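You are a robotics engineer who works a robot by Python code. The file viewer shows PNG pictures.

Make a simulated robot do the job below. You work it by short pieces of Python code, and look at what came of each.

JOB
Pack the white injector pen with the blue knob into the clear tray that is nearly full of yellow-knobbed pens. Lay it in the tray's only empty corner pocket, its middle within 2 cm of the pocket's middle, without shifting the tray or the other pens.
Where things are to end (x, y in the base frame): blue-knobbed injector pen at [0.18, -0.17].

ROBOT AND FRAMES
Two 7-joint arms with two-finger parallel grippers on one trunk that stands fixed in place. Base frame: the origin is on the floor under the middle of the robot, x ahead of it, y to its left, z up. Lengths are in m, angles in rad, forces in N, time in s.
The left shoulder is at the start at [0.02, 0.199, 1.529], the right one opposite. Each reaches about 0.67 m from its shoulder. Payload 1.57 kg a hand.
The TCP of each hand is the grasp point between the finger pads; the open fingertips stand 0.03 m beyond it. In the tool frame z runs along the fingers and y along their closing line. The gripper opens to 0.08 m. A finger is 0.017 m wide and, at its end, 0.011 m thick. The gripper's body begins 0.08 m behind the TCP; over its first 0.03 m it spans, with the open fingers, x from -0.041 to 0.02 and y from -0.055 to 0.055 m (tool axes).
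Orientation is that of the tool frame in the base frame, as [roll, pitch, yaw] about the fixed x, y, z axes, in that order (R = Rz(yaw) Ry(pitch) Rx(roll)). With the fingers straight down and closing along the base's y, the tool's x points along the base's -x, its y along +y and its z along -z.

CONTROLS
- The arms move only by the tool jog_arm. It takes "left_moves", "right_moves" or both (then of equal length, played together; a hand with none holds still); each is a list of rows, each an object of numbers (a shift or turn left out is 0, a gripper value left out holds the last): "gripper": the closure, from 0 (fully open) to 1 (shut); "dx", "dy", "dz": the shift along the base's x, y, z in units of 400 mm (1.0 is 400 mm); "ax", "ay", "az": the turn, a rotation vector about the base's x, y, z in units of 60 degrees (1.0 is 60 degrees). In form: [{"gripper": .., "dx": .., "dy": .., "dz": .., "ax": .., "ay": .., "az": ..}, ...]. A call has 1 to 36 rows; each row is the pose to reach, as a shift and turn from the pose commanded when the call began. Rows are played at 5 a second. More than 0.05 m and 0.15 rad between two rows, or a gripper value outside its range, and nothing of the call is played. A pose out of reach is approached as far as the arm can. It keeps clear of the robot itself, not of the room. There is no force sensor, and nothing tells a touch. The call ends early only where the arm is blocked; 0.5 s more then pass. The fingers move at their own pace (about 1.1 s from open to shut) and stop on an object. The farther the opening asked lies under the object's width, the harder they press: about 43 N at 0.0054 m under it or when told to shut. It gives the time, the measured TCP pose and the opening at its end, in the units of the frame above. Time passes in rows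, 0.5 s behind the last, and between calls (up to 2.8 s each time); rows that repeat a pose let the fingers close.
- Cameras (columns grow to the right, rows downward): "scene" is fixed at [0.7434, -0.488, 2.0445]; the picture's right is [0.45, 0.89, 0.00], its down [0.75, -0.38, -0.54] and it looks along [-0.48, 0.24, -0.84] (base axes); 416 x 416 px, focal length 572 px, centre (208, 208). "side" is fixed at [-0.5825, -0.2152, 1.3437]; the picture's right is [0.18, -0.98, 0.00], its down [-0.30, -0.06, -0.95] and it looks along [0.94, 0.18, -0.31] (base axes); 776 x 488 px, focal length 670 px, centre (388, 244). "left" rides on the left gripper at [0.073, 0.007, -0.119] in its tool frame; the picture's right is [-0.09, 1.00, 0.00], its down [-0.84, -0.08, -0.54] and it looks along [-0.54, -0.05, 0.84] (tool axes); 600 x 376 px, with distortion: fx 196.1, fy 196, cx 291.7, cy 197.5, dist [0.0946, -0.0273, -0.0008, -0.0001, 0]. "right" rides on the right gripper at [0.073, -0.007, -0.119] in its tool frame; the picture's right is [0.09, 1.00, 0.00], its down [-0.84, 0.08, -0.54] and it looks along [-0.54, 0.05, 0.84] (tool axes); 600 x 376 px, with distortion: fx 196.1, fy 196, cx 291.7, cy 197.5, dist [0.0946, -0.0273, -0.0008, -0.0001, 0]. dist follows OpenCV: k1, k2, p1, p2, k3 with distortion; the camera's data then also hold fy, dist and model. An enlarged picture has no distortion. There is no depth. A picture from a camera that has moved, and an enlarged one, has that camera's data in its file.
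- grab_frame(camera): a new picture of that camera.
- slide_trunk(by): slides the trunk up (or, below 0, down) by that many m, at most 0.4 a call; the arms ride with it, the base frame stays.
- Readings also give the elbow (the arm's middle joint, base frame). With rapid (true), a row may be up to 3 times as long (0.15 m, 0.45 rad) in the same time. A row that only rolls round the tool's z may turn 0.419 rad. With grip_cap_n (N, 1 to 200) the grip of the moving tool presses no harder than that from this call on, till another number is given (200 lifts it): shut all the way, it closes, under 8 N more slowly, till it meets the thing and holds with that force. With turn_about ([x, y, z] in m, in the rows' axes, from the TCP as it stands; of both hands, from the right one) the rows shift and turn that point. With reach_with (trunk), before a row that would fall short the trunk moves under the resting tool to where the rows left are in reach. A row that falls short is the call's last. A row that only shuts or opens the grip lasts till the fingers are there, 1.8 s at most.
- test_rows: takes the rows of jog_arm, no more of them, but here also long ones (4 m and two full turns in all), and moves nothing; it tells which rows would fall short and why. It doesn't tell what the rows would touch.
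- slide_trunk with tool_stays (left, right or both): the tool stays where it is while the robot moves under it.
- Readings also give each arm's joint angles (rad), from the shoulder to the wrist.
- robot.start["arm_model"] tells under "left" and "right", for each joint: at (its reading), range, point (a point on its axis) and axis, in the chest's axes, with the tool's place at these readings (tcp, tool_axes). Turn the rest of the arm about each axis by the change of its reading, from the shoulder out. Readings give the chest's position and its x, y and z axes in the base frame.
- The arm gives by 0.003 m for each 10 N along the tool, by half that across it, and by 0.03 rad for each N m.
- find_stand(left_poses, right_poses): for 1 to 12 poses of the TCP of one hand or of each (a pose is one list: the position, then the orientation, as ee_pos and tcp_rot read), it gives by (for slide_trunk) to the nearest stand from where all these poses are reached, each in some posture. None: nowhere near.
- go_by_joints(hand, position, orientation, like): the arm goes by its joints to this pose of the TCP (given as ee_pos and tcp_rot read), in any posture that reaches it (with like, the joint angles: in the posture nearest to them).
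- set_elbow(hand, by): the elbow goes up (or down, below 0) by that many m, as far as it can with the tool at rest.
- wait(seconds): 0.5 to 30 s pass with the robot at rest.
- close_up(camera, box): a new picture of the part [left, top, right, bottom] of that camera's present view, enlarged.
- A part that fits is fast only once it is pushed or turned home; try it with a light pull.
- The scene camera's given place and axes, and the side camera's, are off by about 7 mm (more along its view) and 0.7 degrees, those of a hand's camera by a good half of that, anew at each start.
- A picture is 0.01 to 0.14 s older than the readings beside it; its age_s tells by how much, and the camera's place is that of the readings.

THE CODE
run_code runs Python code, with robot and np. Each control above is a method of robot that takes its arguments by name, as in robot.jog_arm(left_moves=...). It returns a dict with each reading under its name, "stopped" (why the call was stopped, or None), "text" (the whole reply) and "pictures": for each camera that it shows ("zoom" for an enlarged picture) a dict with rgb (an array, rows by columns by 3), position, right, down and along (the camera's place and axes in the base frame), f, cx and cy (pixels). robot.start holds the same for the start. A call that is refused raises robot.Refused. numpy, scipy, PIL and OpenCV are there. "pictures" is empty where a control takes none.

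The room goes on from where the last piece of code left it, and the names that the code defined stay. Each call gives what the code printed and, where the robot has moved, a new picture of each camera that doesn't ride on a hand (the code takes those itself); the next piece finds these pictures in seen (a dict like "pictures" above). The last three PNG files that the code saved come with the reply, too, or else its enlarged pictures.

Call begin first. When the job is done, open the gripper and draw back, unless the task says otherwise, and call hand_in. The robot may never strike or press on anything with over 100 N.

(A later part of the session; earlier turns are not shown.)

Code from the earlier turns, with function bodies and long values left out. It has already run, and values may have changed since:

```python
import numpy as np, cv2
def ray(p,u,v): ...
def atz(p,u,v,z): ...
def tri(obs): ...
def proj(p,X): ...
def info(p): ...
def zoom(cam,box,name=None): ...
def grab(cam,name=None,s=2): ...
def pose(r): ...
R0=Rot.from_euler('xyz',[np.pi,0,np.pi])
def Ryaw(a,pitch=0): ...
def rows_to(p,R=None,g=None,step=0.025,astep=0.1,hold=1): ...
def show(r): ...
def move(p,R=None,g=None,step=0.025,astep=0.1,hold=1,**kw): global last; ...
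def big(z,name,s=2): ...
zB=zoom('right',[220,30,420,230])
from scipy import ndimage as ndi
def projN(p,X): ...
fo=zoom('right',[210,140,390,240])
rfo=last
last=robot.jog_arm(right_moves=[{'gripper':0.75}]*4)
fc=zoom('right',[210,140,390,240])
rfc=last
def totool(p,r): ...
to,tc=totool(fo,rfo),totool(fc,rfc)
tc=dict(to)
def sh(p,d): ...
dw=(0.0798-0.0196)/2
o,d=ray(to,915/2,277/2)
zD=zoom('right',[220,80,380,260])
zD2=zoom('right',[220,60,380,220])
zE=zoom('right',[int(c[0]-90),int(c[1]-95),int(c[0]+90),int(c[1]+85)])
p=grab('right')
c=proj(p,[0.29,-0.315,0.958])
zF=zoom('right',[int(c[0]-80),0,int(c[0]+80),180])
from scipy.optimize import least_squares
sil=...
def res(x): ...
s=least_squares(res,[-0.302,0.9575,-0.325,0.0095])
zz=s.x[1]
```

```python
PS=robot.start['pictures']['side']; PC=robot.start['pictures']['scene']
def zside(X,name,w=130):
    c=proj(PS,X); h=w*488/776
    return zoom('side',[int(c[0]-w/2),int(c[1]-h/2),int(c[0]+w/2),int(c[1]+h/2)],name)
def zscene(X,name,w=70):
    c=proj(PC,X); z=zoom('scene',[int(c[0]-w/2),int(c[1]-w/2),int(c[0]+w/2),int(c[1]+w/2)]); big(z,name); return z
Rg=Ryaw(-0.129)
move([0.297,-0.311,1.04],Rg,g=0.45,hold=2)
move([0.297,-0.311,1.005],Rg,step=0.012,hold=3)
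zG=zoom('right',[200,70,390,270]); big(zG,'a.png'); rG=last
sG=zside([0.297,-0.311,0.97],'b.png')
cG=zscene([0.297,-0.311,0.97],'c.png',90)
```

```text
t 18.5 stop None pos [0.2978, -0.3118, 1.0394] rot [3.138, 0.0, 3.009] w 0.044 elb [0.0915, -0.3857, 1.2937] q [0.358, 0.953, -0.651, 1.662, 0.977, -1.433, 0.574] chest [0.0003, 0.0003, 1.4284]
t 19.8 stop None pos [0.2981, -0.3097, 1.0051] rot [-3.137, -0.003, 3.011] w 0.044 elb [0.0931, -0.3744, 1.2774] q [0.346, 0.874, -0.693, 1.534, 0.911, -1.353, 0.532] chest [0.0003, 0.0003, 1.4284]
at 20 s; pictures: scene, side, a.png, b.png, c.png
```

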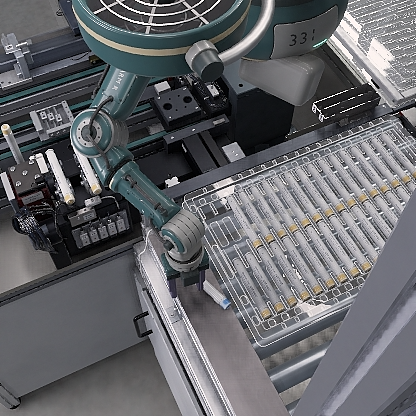

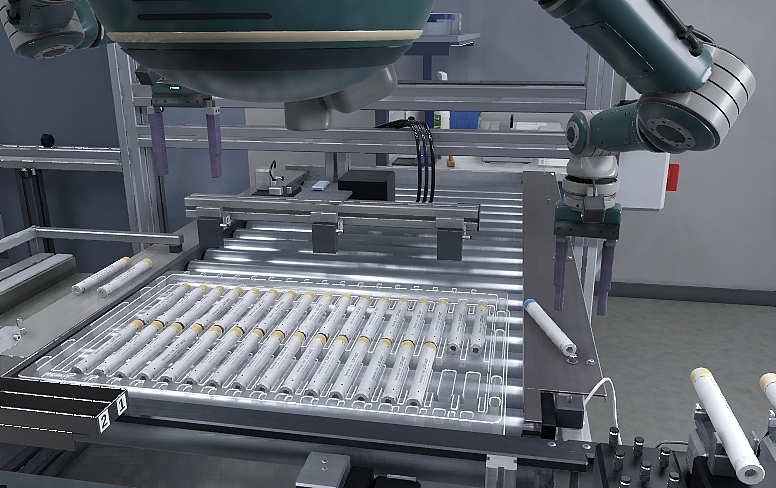

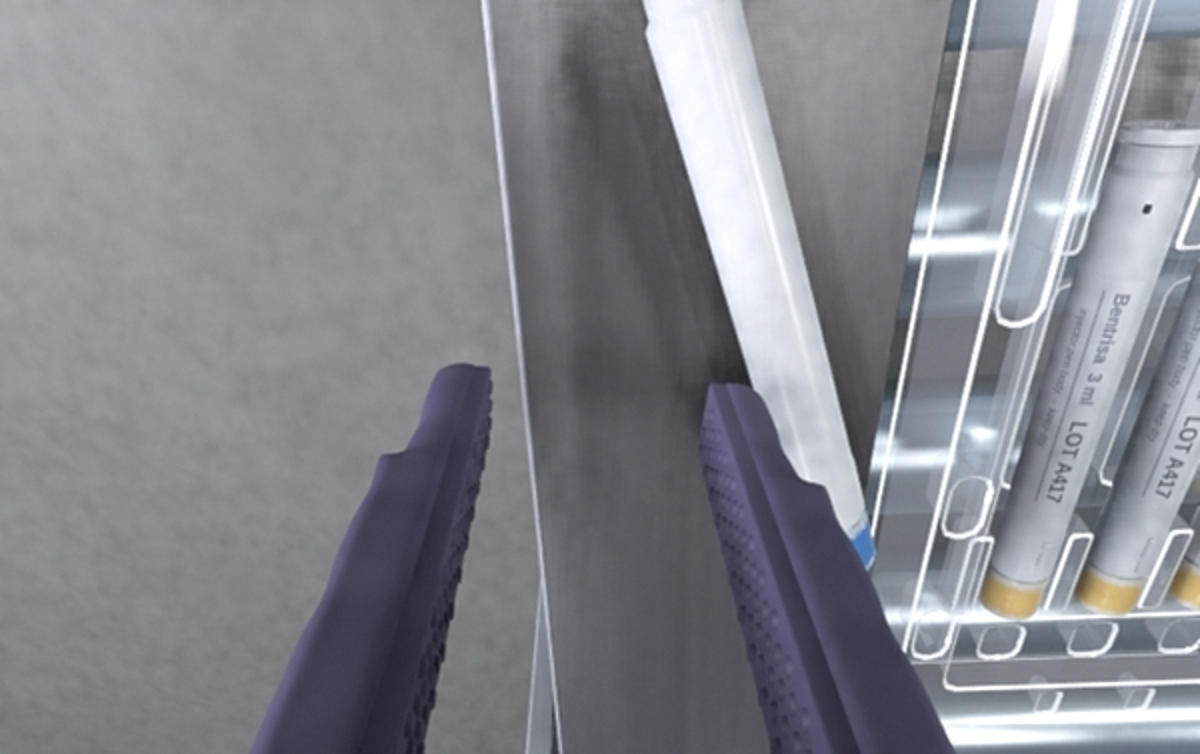

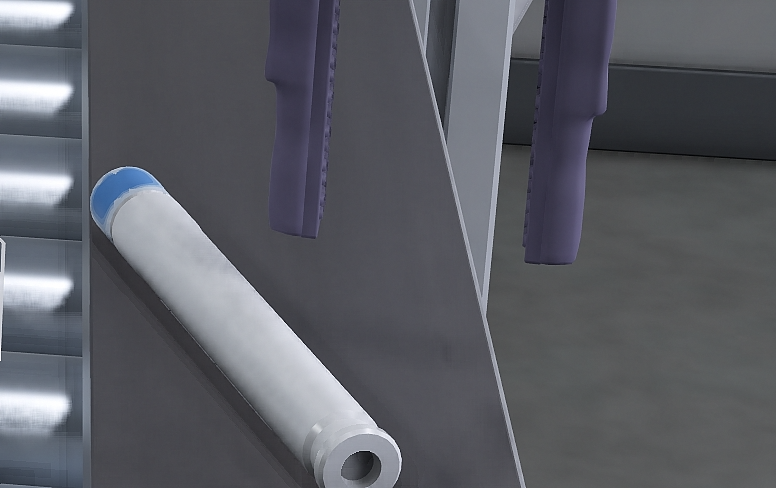

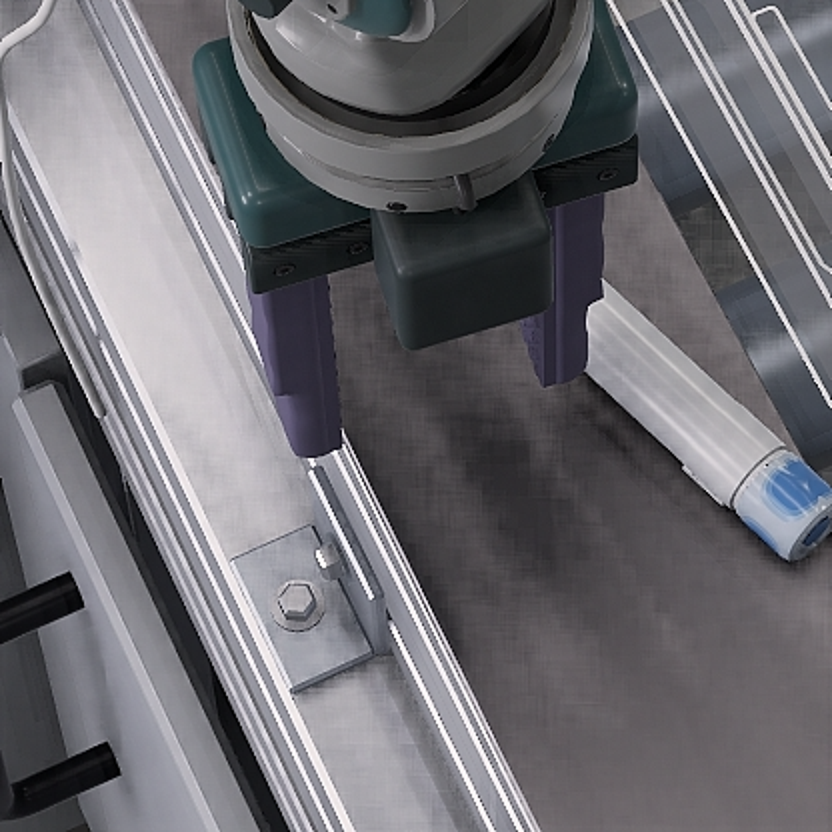

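```python
s1=zside([0.297,-0.285,0.965],'a.png')
last=robot.wait(seconds=1.0); show(last)
s2=zside([0.297,-0.285,0.965],'b.png')
print(np.abs(ndi.gaussian_filter(s1['rgb'].mean(2)-s2['rgb'].mean(2),2)).max())
pH=grab('right','c.png')
```

```text
t 20.8 stop None pos [0.2981, -0.3096, 1.0051] rot [-3.137, -0.003, 3.011] w 0.044 elb [0.0931, -0.3744, 1.2774] q [0.346, 0.876, -0.693, 1.534, 0.911, -1.353, 0.532] chest [0.0003, 0.0003, 1.4284]
19.901677782302386
at 21 s; pictures: scene, side, a.png, b.png, c.png
```

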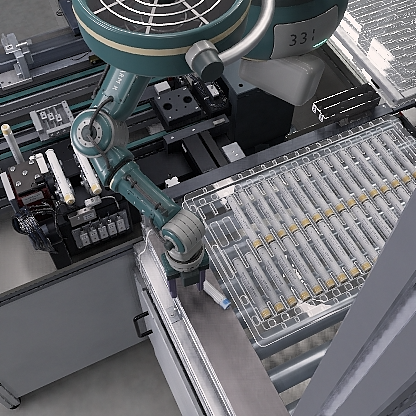

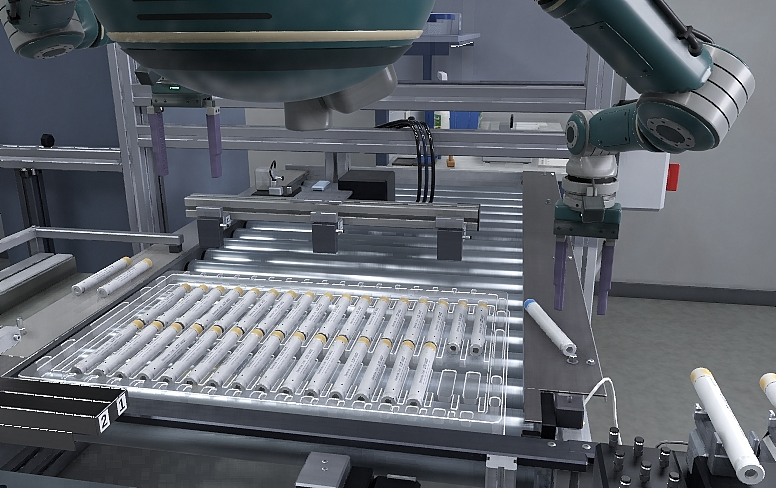

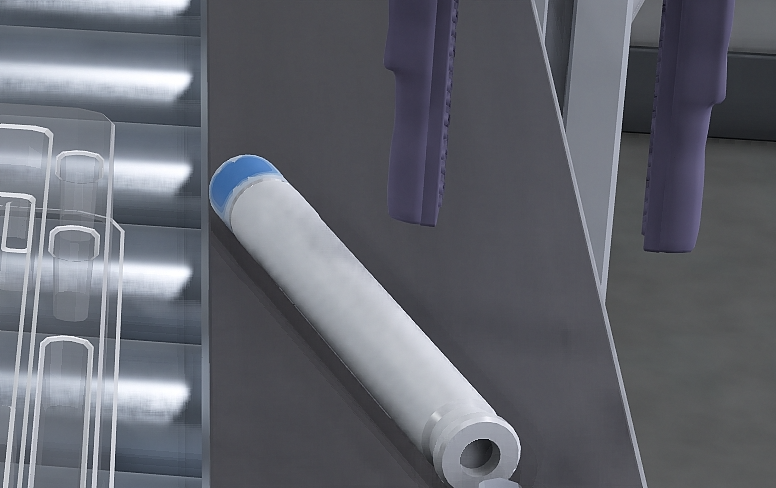

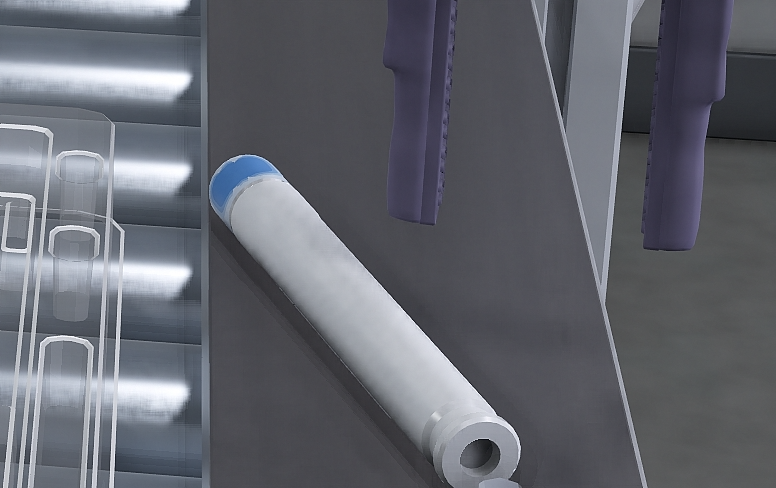

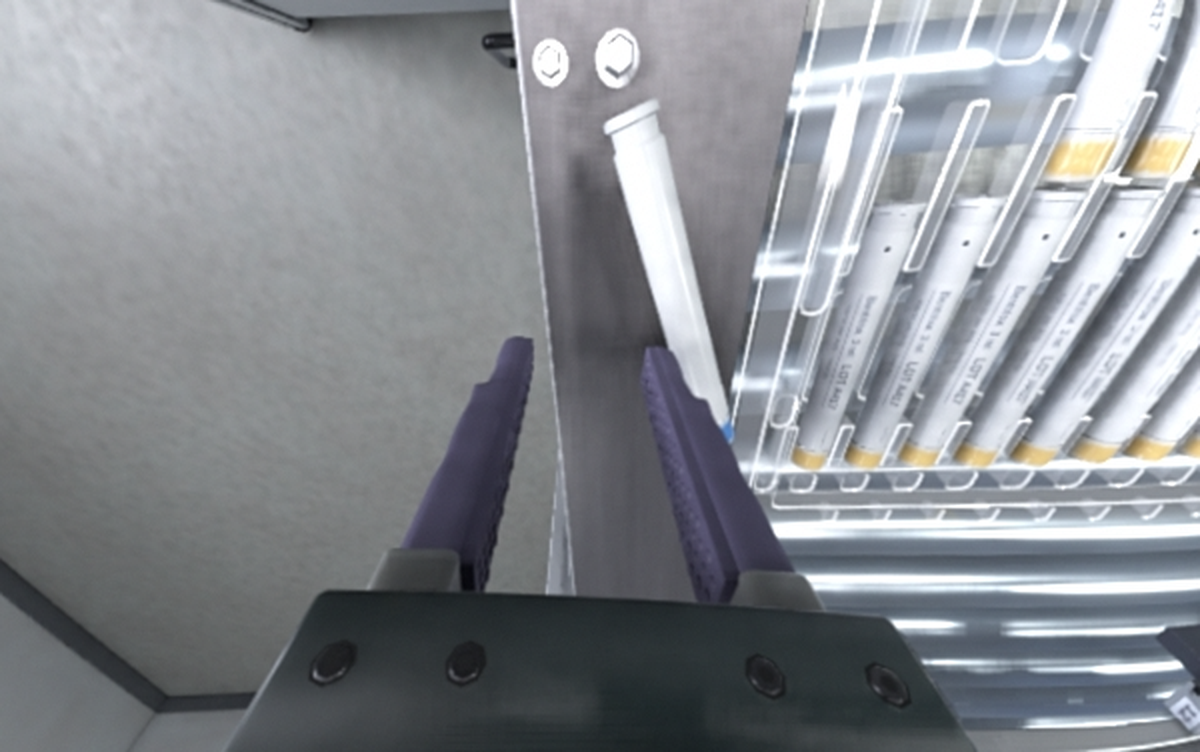

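```python
def atx(p,u,v,x):
    o,d=ray(p,u,v); return o+d*(x-o[0])/d[0]
print('side: tip +y',atx(s2,412,222,0.294),' tip -y',atx(s2,668,250,0.287),'pen tip',atx(s2,480,454,0.227))
a=atz(pH,632/2,116/2,0.957); b=atz(zG,850/2,560/2,0.957); print(a,b)
print('side pen', atz(s2,480,454,0.957), atz(s2,243,190,0.957))
move([0.297,-0.305,1.04],Rg,hold=1)
Rg=Ryaw(0.35)
move([0.297,-0.272,1.04],Rg,hold=3)
zI=zoom('right',[200,50,390,250]); big(zI,'a.png'); rI=last
sI=zside([0.297,-0.275,0.97],'b.png')
```

```text
side: tip +y [ 0.294      -0.28861599  0.97293213]  tip -y [ 0.287      -0.34469783  0.97356086] pen tip [ 0.227      -0.30137548  0.94820232]
[ 0.21973006 -0.29158487  0.957     ] [ 0.36297082 -0.23946999  0.957     ]
side pen [ 0.20899302 -0.29945854  0.957     ] [ 0.3440686  -0.25203785  0.957     ]
t 21.6 stop None pos [0.2964, -0.3047, 1.0408] rot [3.141, 0.001, 3.019] w 0.044 elb [0.0931, -0.3827, 1.2942] q [0.353, 0.948, -0.653, 1.686, 0.965, -1.445, 0.588] chest [0.0003, 0.0003, 1.4284]
t 23.3 stop None pos [0.2983, -0.2714, 1.04] rot [-3.141, 0.002, -2.796] w 0.044 elb [0.1043, -0.3764, 1.2879] q [0.424, 0.901, -0.766, 1.733, 0.935, -1.468, 0.244] chest [0.0003, 0.0003, 1.4284]
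at 23 s; pictures: scene, side, a.png, b.png
```

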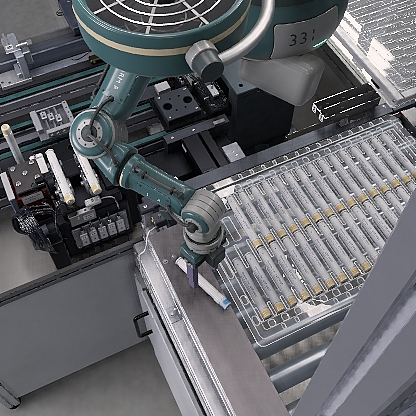

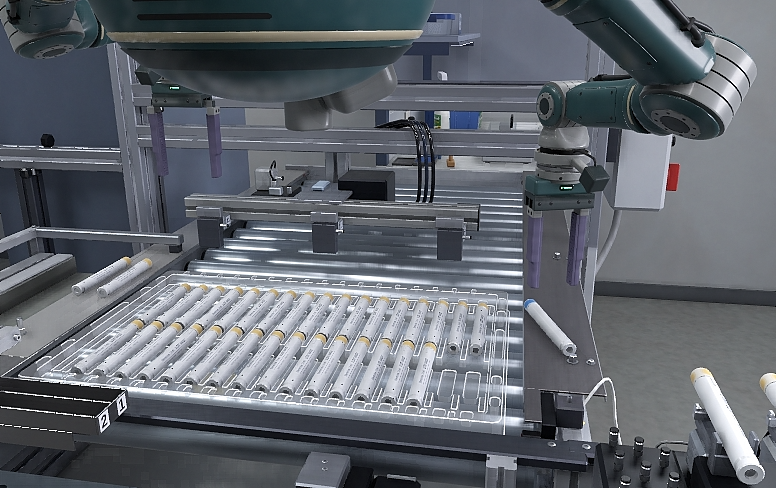

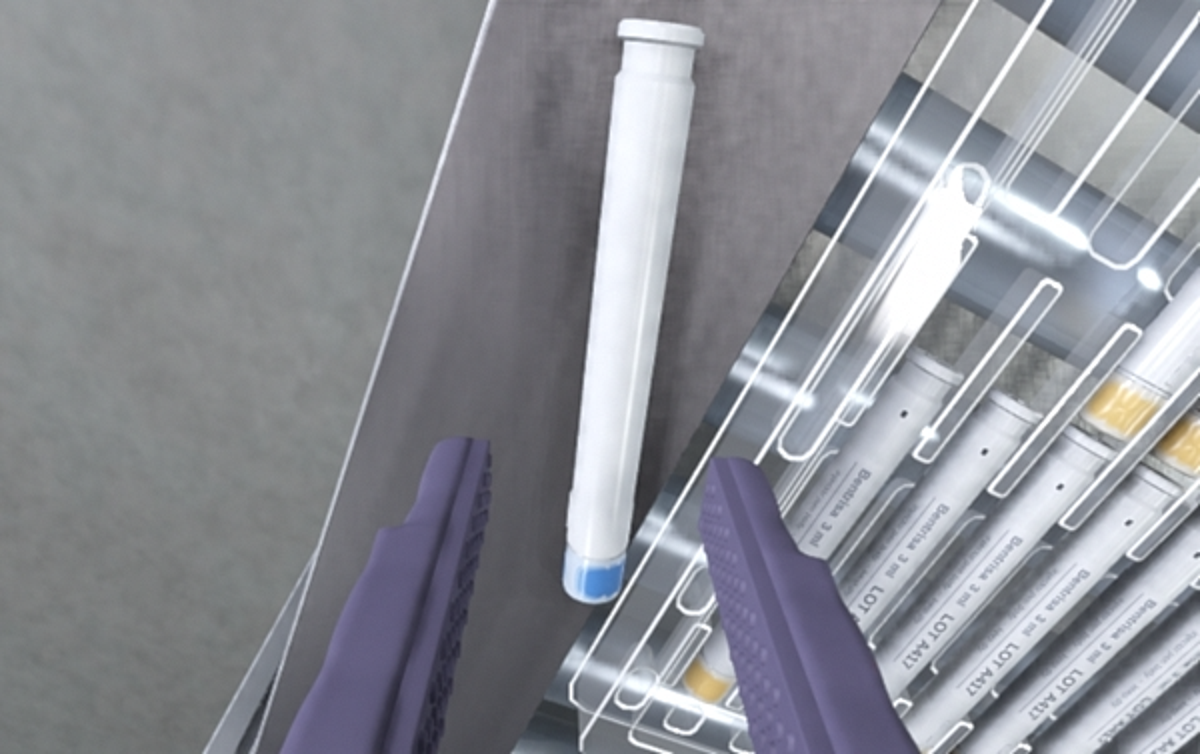

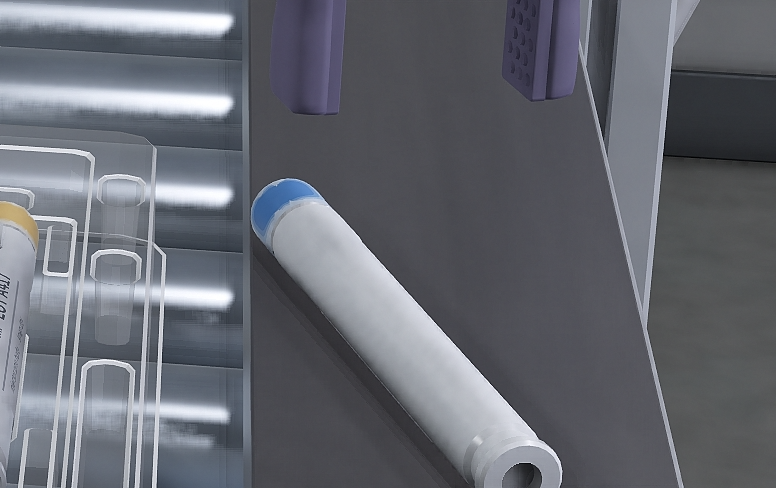

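```python
for zz in (0.957,0.961):
    a=atz(zI,661/2,25/2,zz); m1=atz(zI,(613+692)/4,100/2,zz); m2=atz(zI,(574+636)/4,470/2,zz); k=atz(zI,591/2,603/2,zz+0.007)
    print(zz,a,m1,m2,k,'yaw',np.arctan2(*(m2-m1)[[1,0]]),'len',np.linalg.norm((k-a)[:2]),'mid',(a+k)/2)
    P,R=pose(rI); print('  tool',R.inv().apply(m1-P),R.inv().apply(m2-P))
cI=zscene([0.29,-0.27,0.98],'c.png',90)
sI=zside([0.26,-0.28,0.975],'b.png',180)
```

```text
0.957 [ 0.2172533  -0.29173931  0.957     ] [ 0.23054349 -0.28686939  0.957     ] [ 0.31985079 -0.25588638  0.957     ] [ 0.36106488 -0.24113661  0.964     ] yaw 0.3339335834391124 len 0.15245459674410555 mid [ 0.28915909 -0.26643796  0.9605    ]
  tool [0.06915658 0.00844716 0.08285686] [-0.02536586  0.00734517  0.08304656]
0.961 [ 0.21750188 -0.29197826  0.961     ] [ 0.23052876 -0.28720482  0.961     ] [ 0.31806673 -0.25683563  0.961     ] [ 0.35837089 -0.24242267  0.968     ] yaw 0.3339335834391131 len 0.14933129188974378 mid [ 0.28793638 -0.26720046  0.9645    ]
  tool [0.06927607 0.00813418 0.0788568 ] [-0.02337371  0.00705403  0.07904274]
at 23 s; pictures: c.png, b.png
```

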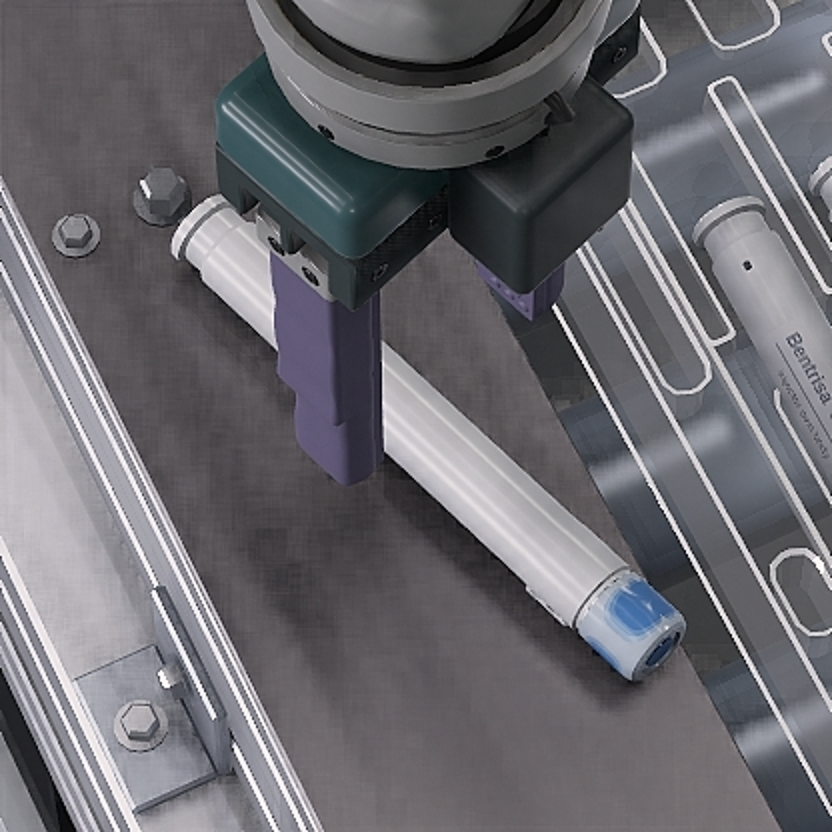

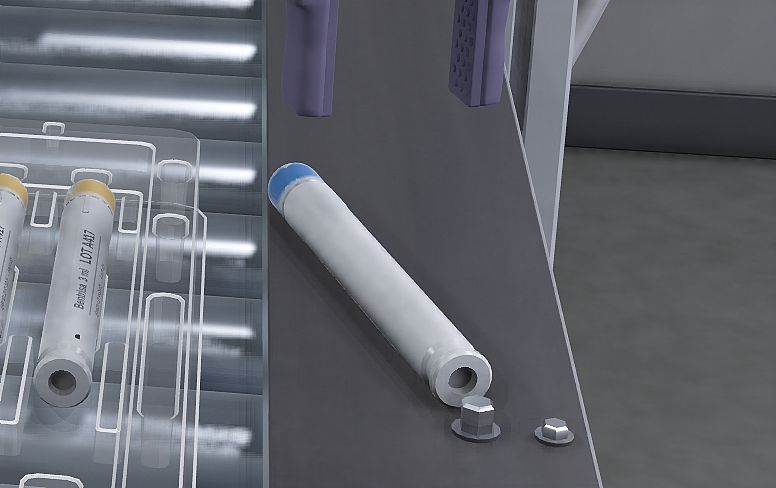

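```python
for k,(a,b) in {'big bolt':((477,402),(160,180)),'small bolt':((555,423),(76,231)),'pen tip':((462,378),(197,229)),'-y finger tip mid':((476,100),(338,460)),'ypen tip':((63,383),(729,222)),'ypen dot':((78,337),(748,265))}.items():
    print(k,tri([(sI,*a),(cI,b[0]/2,b[1]/2)]))
P,R=pose(last); print('finger by readings',P+R.apply([0,-0.022-0.0055,0.0205]))
Rg=Ryaw(0.336)
tgt=np.array([0.2885,-0.2668,0])+Rg.apply([0.0015,-0.0012,0]); print(tgt)
move([tgt[0],tgt[1],1.005],Rg,step=0.01,hold=3)
zJ=zoom('right',[200,40,390,250]); big(zJ,'a.png'); rJ=last
sJ=zside([0.27,-0.275,0.97],'b.png',150)
cJ=zscene([0.29,-0.27,0.97],'c.png',90)
```

```text
big bolt (array([ 0.1979193 , -0.29724916,  0.95608159]), [0.0056, 0.0056])
small bolt (array([ 0.19846345, -0.31946625,  0.95108341]), [0.0058, 0.0058])
pen tip (array([ 0.21327723, -0.29454102,  0.95578448]), [0.0052, 0.0052])
-y finger tip mid (array([ 0.30328063, -0.30088703,  1.00963203]), [0.0048, 0.0048])
ypen tip (array([ 0.25395179, -0.17569854,  0.92333257]), [0.0057, 0.0057])
ypen dot (array([ 0.26978437, -0.17941192,  0.93217769]), [0.0055, 0.0055])
finger by readings [ 0.3076584  -0.29727161  1.01951634]
[ 2.87479534e-01 -2.68427467e-01 -1.46957616e-19]
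t 24.8 stop None pos [0.2859, -0.2683, 1.0049] rot [3.14, -0.001, -2.808] w 0.044 elb [0.0959, -0.3673, 1.2748] q [0.36, 0.862, -0.796, 1.667, 0.871, -1.367, 0.244] chest [0.0003, 0.0003, 1.4284]
at 25 s; pictures: scene, side, a.png, b.png, c.png
```

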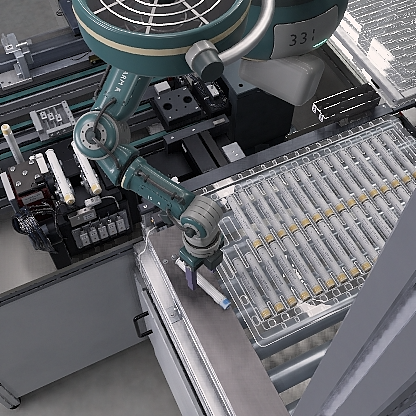

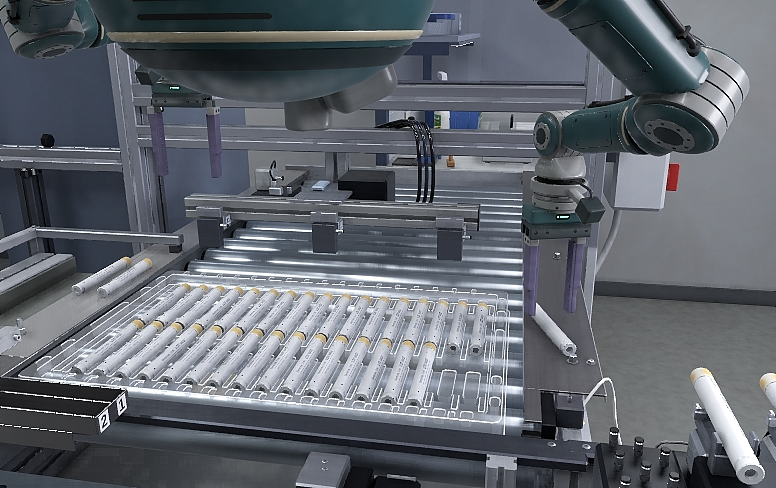

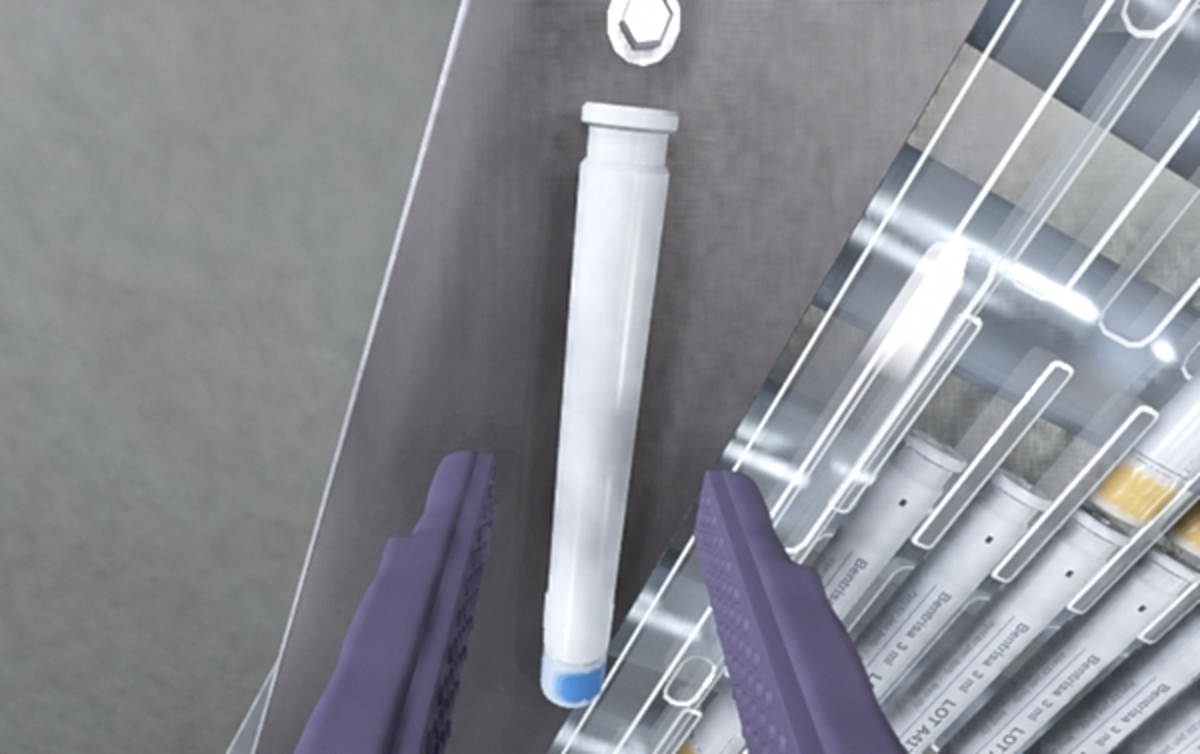

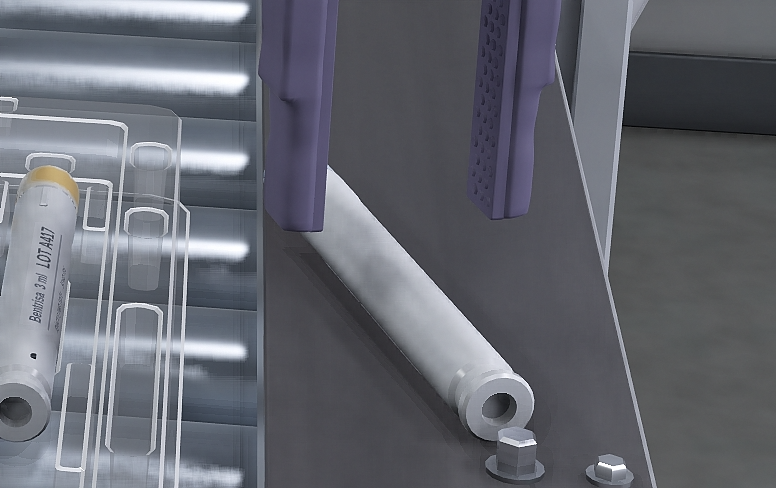

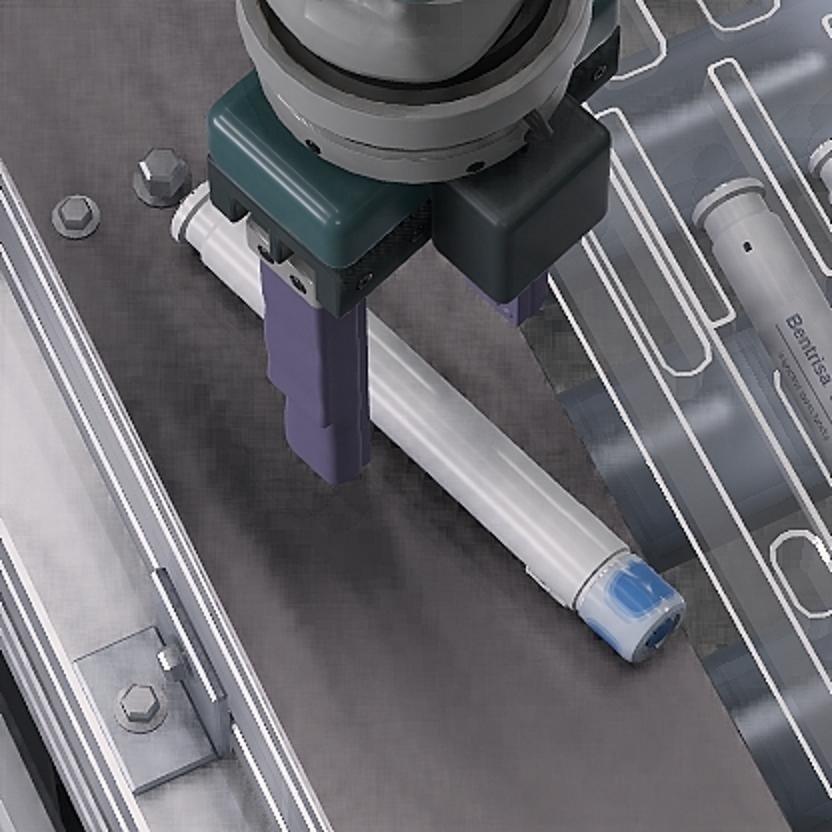

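```python
def ang(p,a,b): return np.arccos(ray(p,*a)[1]@ray(p,*b)[1])
D=ang(sJ,(458.5,406),(535,406))*np.linalg.norm(np.array([0.217,-0.292,0.957])-sJ['position']); print('flange D',D)
al=ang(zJ,(582/2,112/2),(678.5/2,122/2)); rng=D/2/np.sin(al/2); o,d=ray(zJ,630/2,117/2); print('flange centre',o+d*rng)
P,R=pose(rJ)
for zz in (0.957,0.961):
    a=atz(zJ,631/2,106/2,zz); m1=atz(zJ,(579+667)/4,185/2,zz); m2=atz(zJ,(549+617)/4,570/2,zz); k=atz(zJ,573/2,708/2,zz+0.007)
    print(zz,'tool',[R.inv().apply(q-P).round(4) for q in (a,m1,m2,k)])
move([0.2872,-0.2683,0.986],Rg,step=0.005,hold=3)
zK=zoom('right',[200,50,390,260]); big(zK,'a.png'); rK=last
sK=zside([0.27,-0.275,0.96],'b.png',130)
cK=zscene([0.29,-0.27,0.96],'c.png',70)
```

```text
flange D 0.018133924787233097
flange centre [ 0.22005932 -0.29193901  0.96411702]
0.957 tool [array([ 0.0716, -0.0005,  0.048 ]), array([ 0.0578, -0.0005,  0.048 ]), array([-0.0371, -0.0002,  0.0479]), array([-0.0822,  0.0008,  0.0408])]
0.961 tool [array([ 0.0716, -0.0007,  0.044 ]), array([ 0.0582, -0.0006,  0.044 ]), array([-0.0344, -0.0004,  0.0439]), array([-0.0783,  0.0006,  0.0368])]
t 26.3 stop None pos [0.2871, -0.2689, 0.9849] rot [3.14, 0.0, -2.806] w 0.044 elb [0.0979, -0.3596, 1.2662] q [0.356, 0.817, -0.815, 1.574, 0.845, -1.312, 0.209] chest [0.0003, 0.0003, 1.4284]
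at 26 s; pictures: scene, side, a.png, b.png, c.png
```

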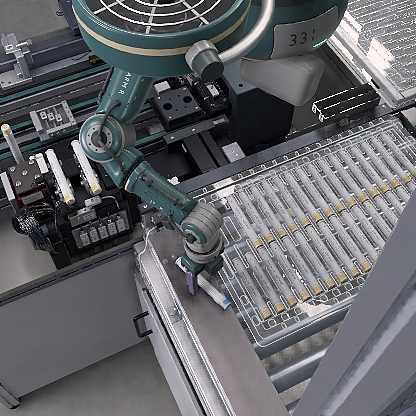

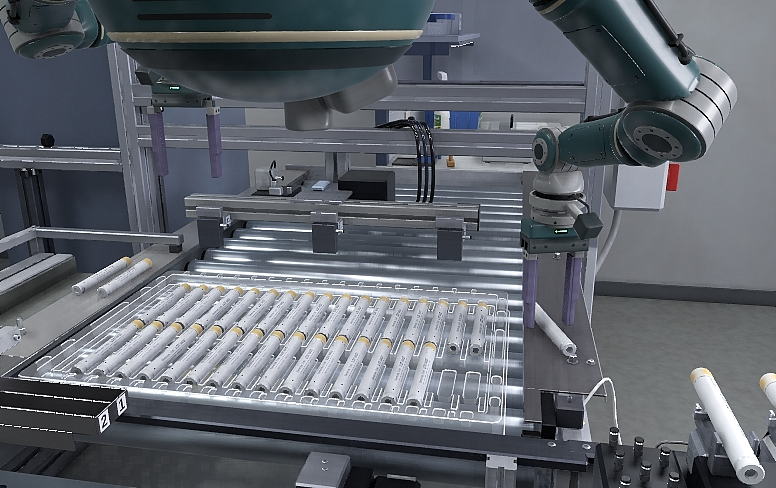

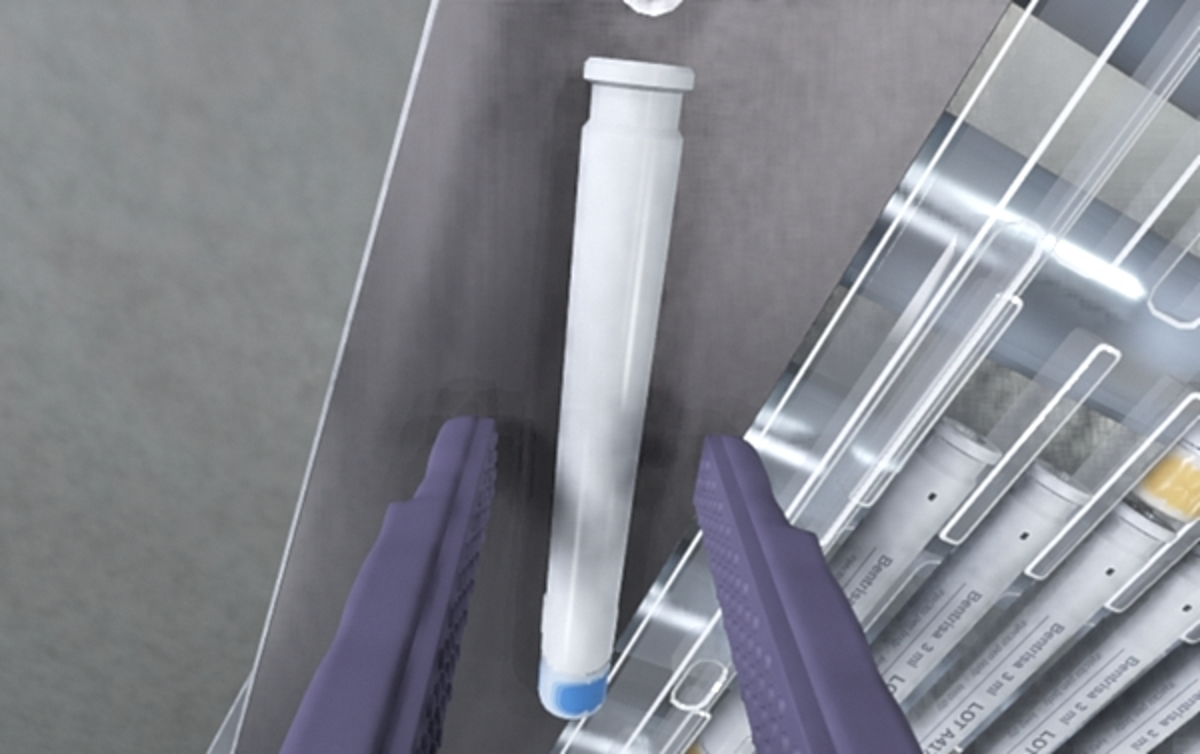

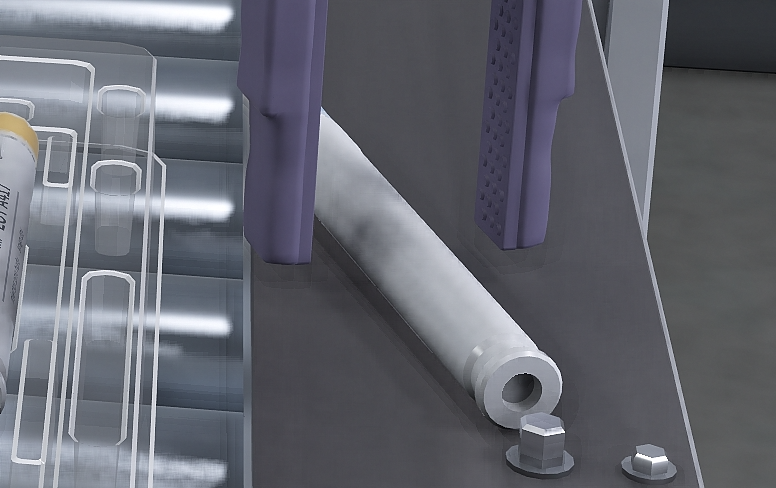

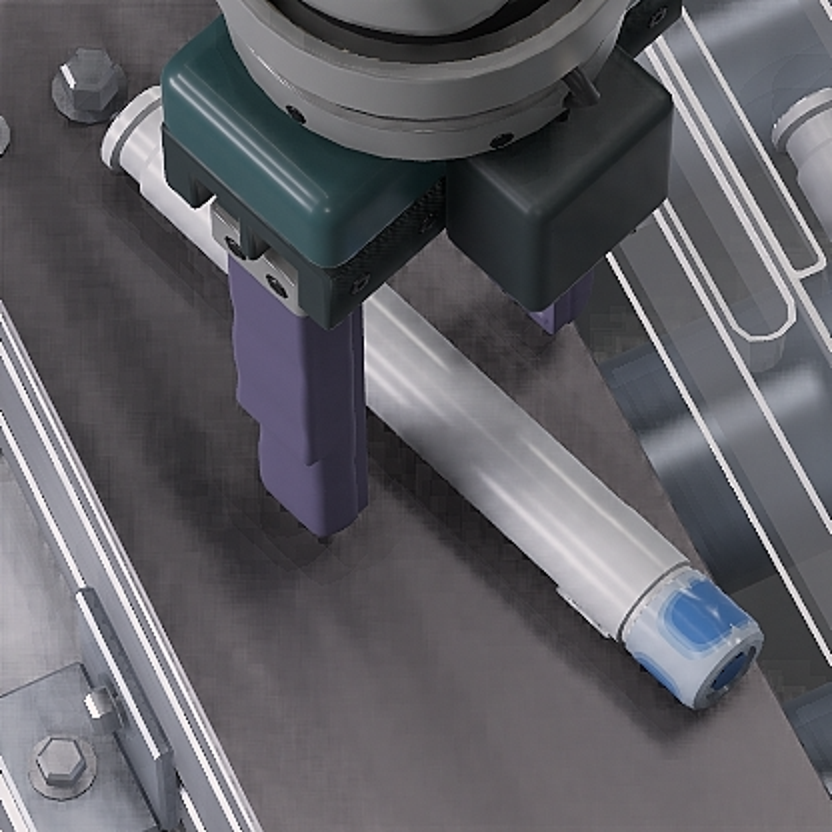

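```python
def rel(d,g=None,n=2,hold=2,rv=(0,0,0),**kw):
    global last
    rows=[]
    for i in list(range(1,n+1))+[n]*hold:
        t=i/n; row=dict(dx=d[0]*t/0.4,dy=d[1]*t/0.4,dz=d[2]*t/0.4,ax=rv[0]*t/(np.pi/3),ay=rv[1]*t/(np.pi/3),az=rv[2]*t/(np.pi/3))
        if g is not None: row['gripper']=g
        rows.append(row)
    last=robot.jog_arm(right_moves=rows,**kw); show(last); return last
rel([0,0,-0.006],g=0.6,n=3,hold=2)
sL=zside([0.27,-0.275,0.96],'b.png',130)
zL=zoom('right',[200,50,390,260]); big(zL,'a.png'); rL=last
```

```text
t 27.4 stop None pos [0.2882, -0.2676, 0.979] rot [3.139, -0.002, -2.804] w 0.032 elb [0.0995, -0.3557, 1.2643] q [0.356, 0.799, -0.822, 1.545, 0.836, -1.295, 0.197] chest [0.0003, 0.0003, 1.4284]
at 27 s; pictures: scene, side, b.png, a.png
```

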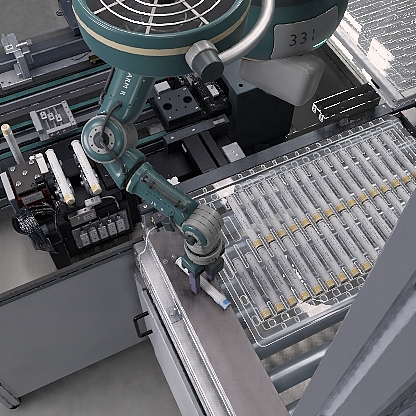

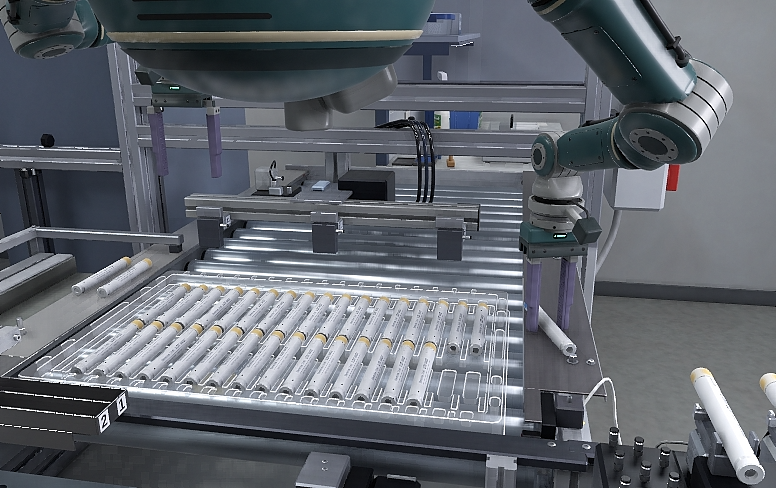

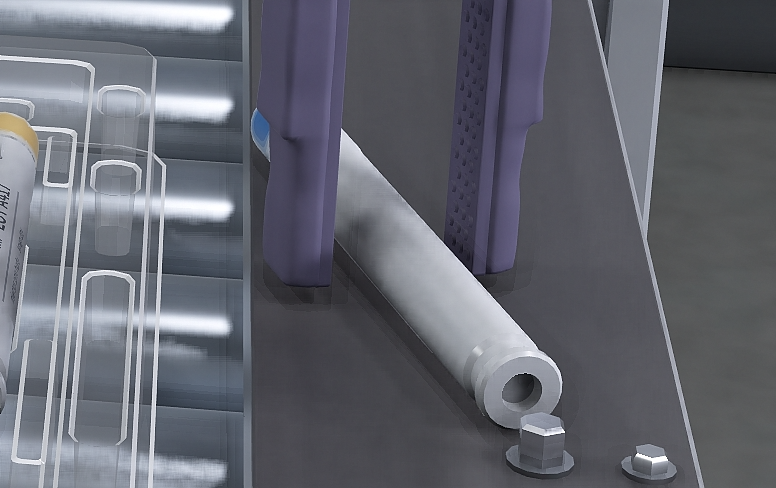

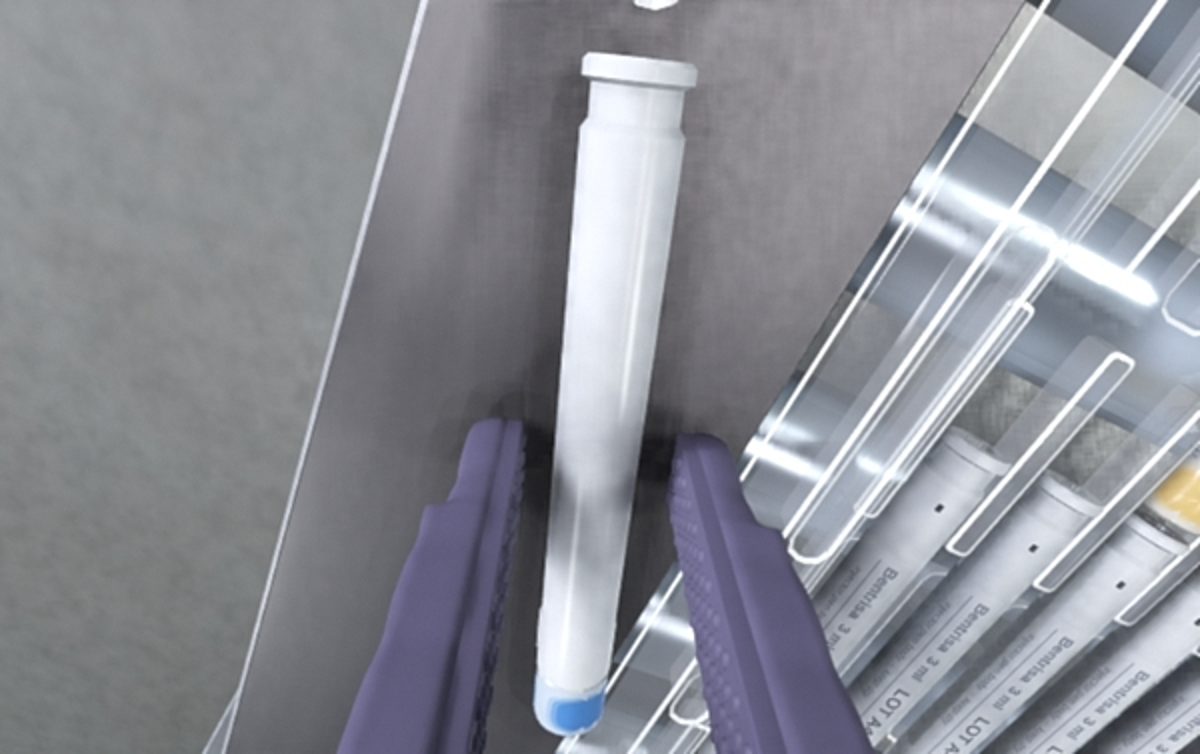

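```python
last=robot.jog_arm(right_moves=[{'gripper':1.0}]*7,grip_cap_n=15); show(last)
zM=zoom('right',[200,50,390,260]); big(zM,'a.png'); rM=last
rel([0,0,0.012],n=3,hold=2)
zN=zoom('right',[200,50,390,260]); big(zN,'b.png'); rN=last
sN=zside([0.27,-0.275,0.96],'c.png',130)
```

```text
t 30.2 stop None pos [0.2885, -0.267, 0.9788] rot [3.139, -0.002, -2.804] w 0.0179 elb [0.0995, -0.3557, 1.2643] q [0.358, 0.799, -0.822, 1.541, 0.836, -1.297, 0.195] chest [0.0003, 0.0003, 1.4284]
t 31.3 stop None pos [0.2874, -0.2689, 0.9908] rot [3.139, -0.002, -2.804] w 0.0179 elb [0.0981, -0.3612, 1.2703] q [0.36, 0.826, -0.81, 1.595, 0.85, -1.33, 0.215] chest [0.0003, 0.0003, 1.4284]
at 31 s; pictures: scene, side, a.png, b.png, c.png
```

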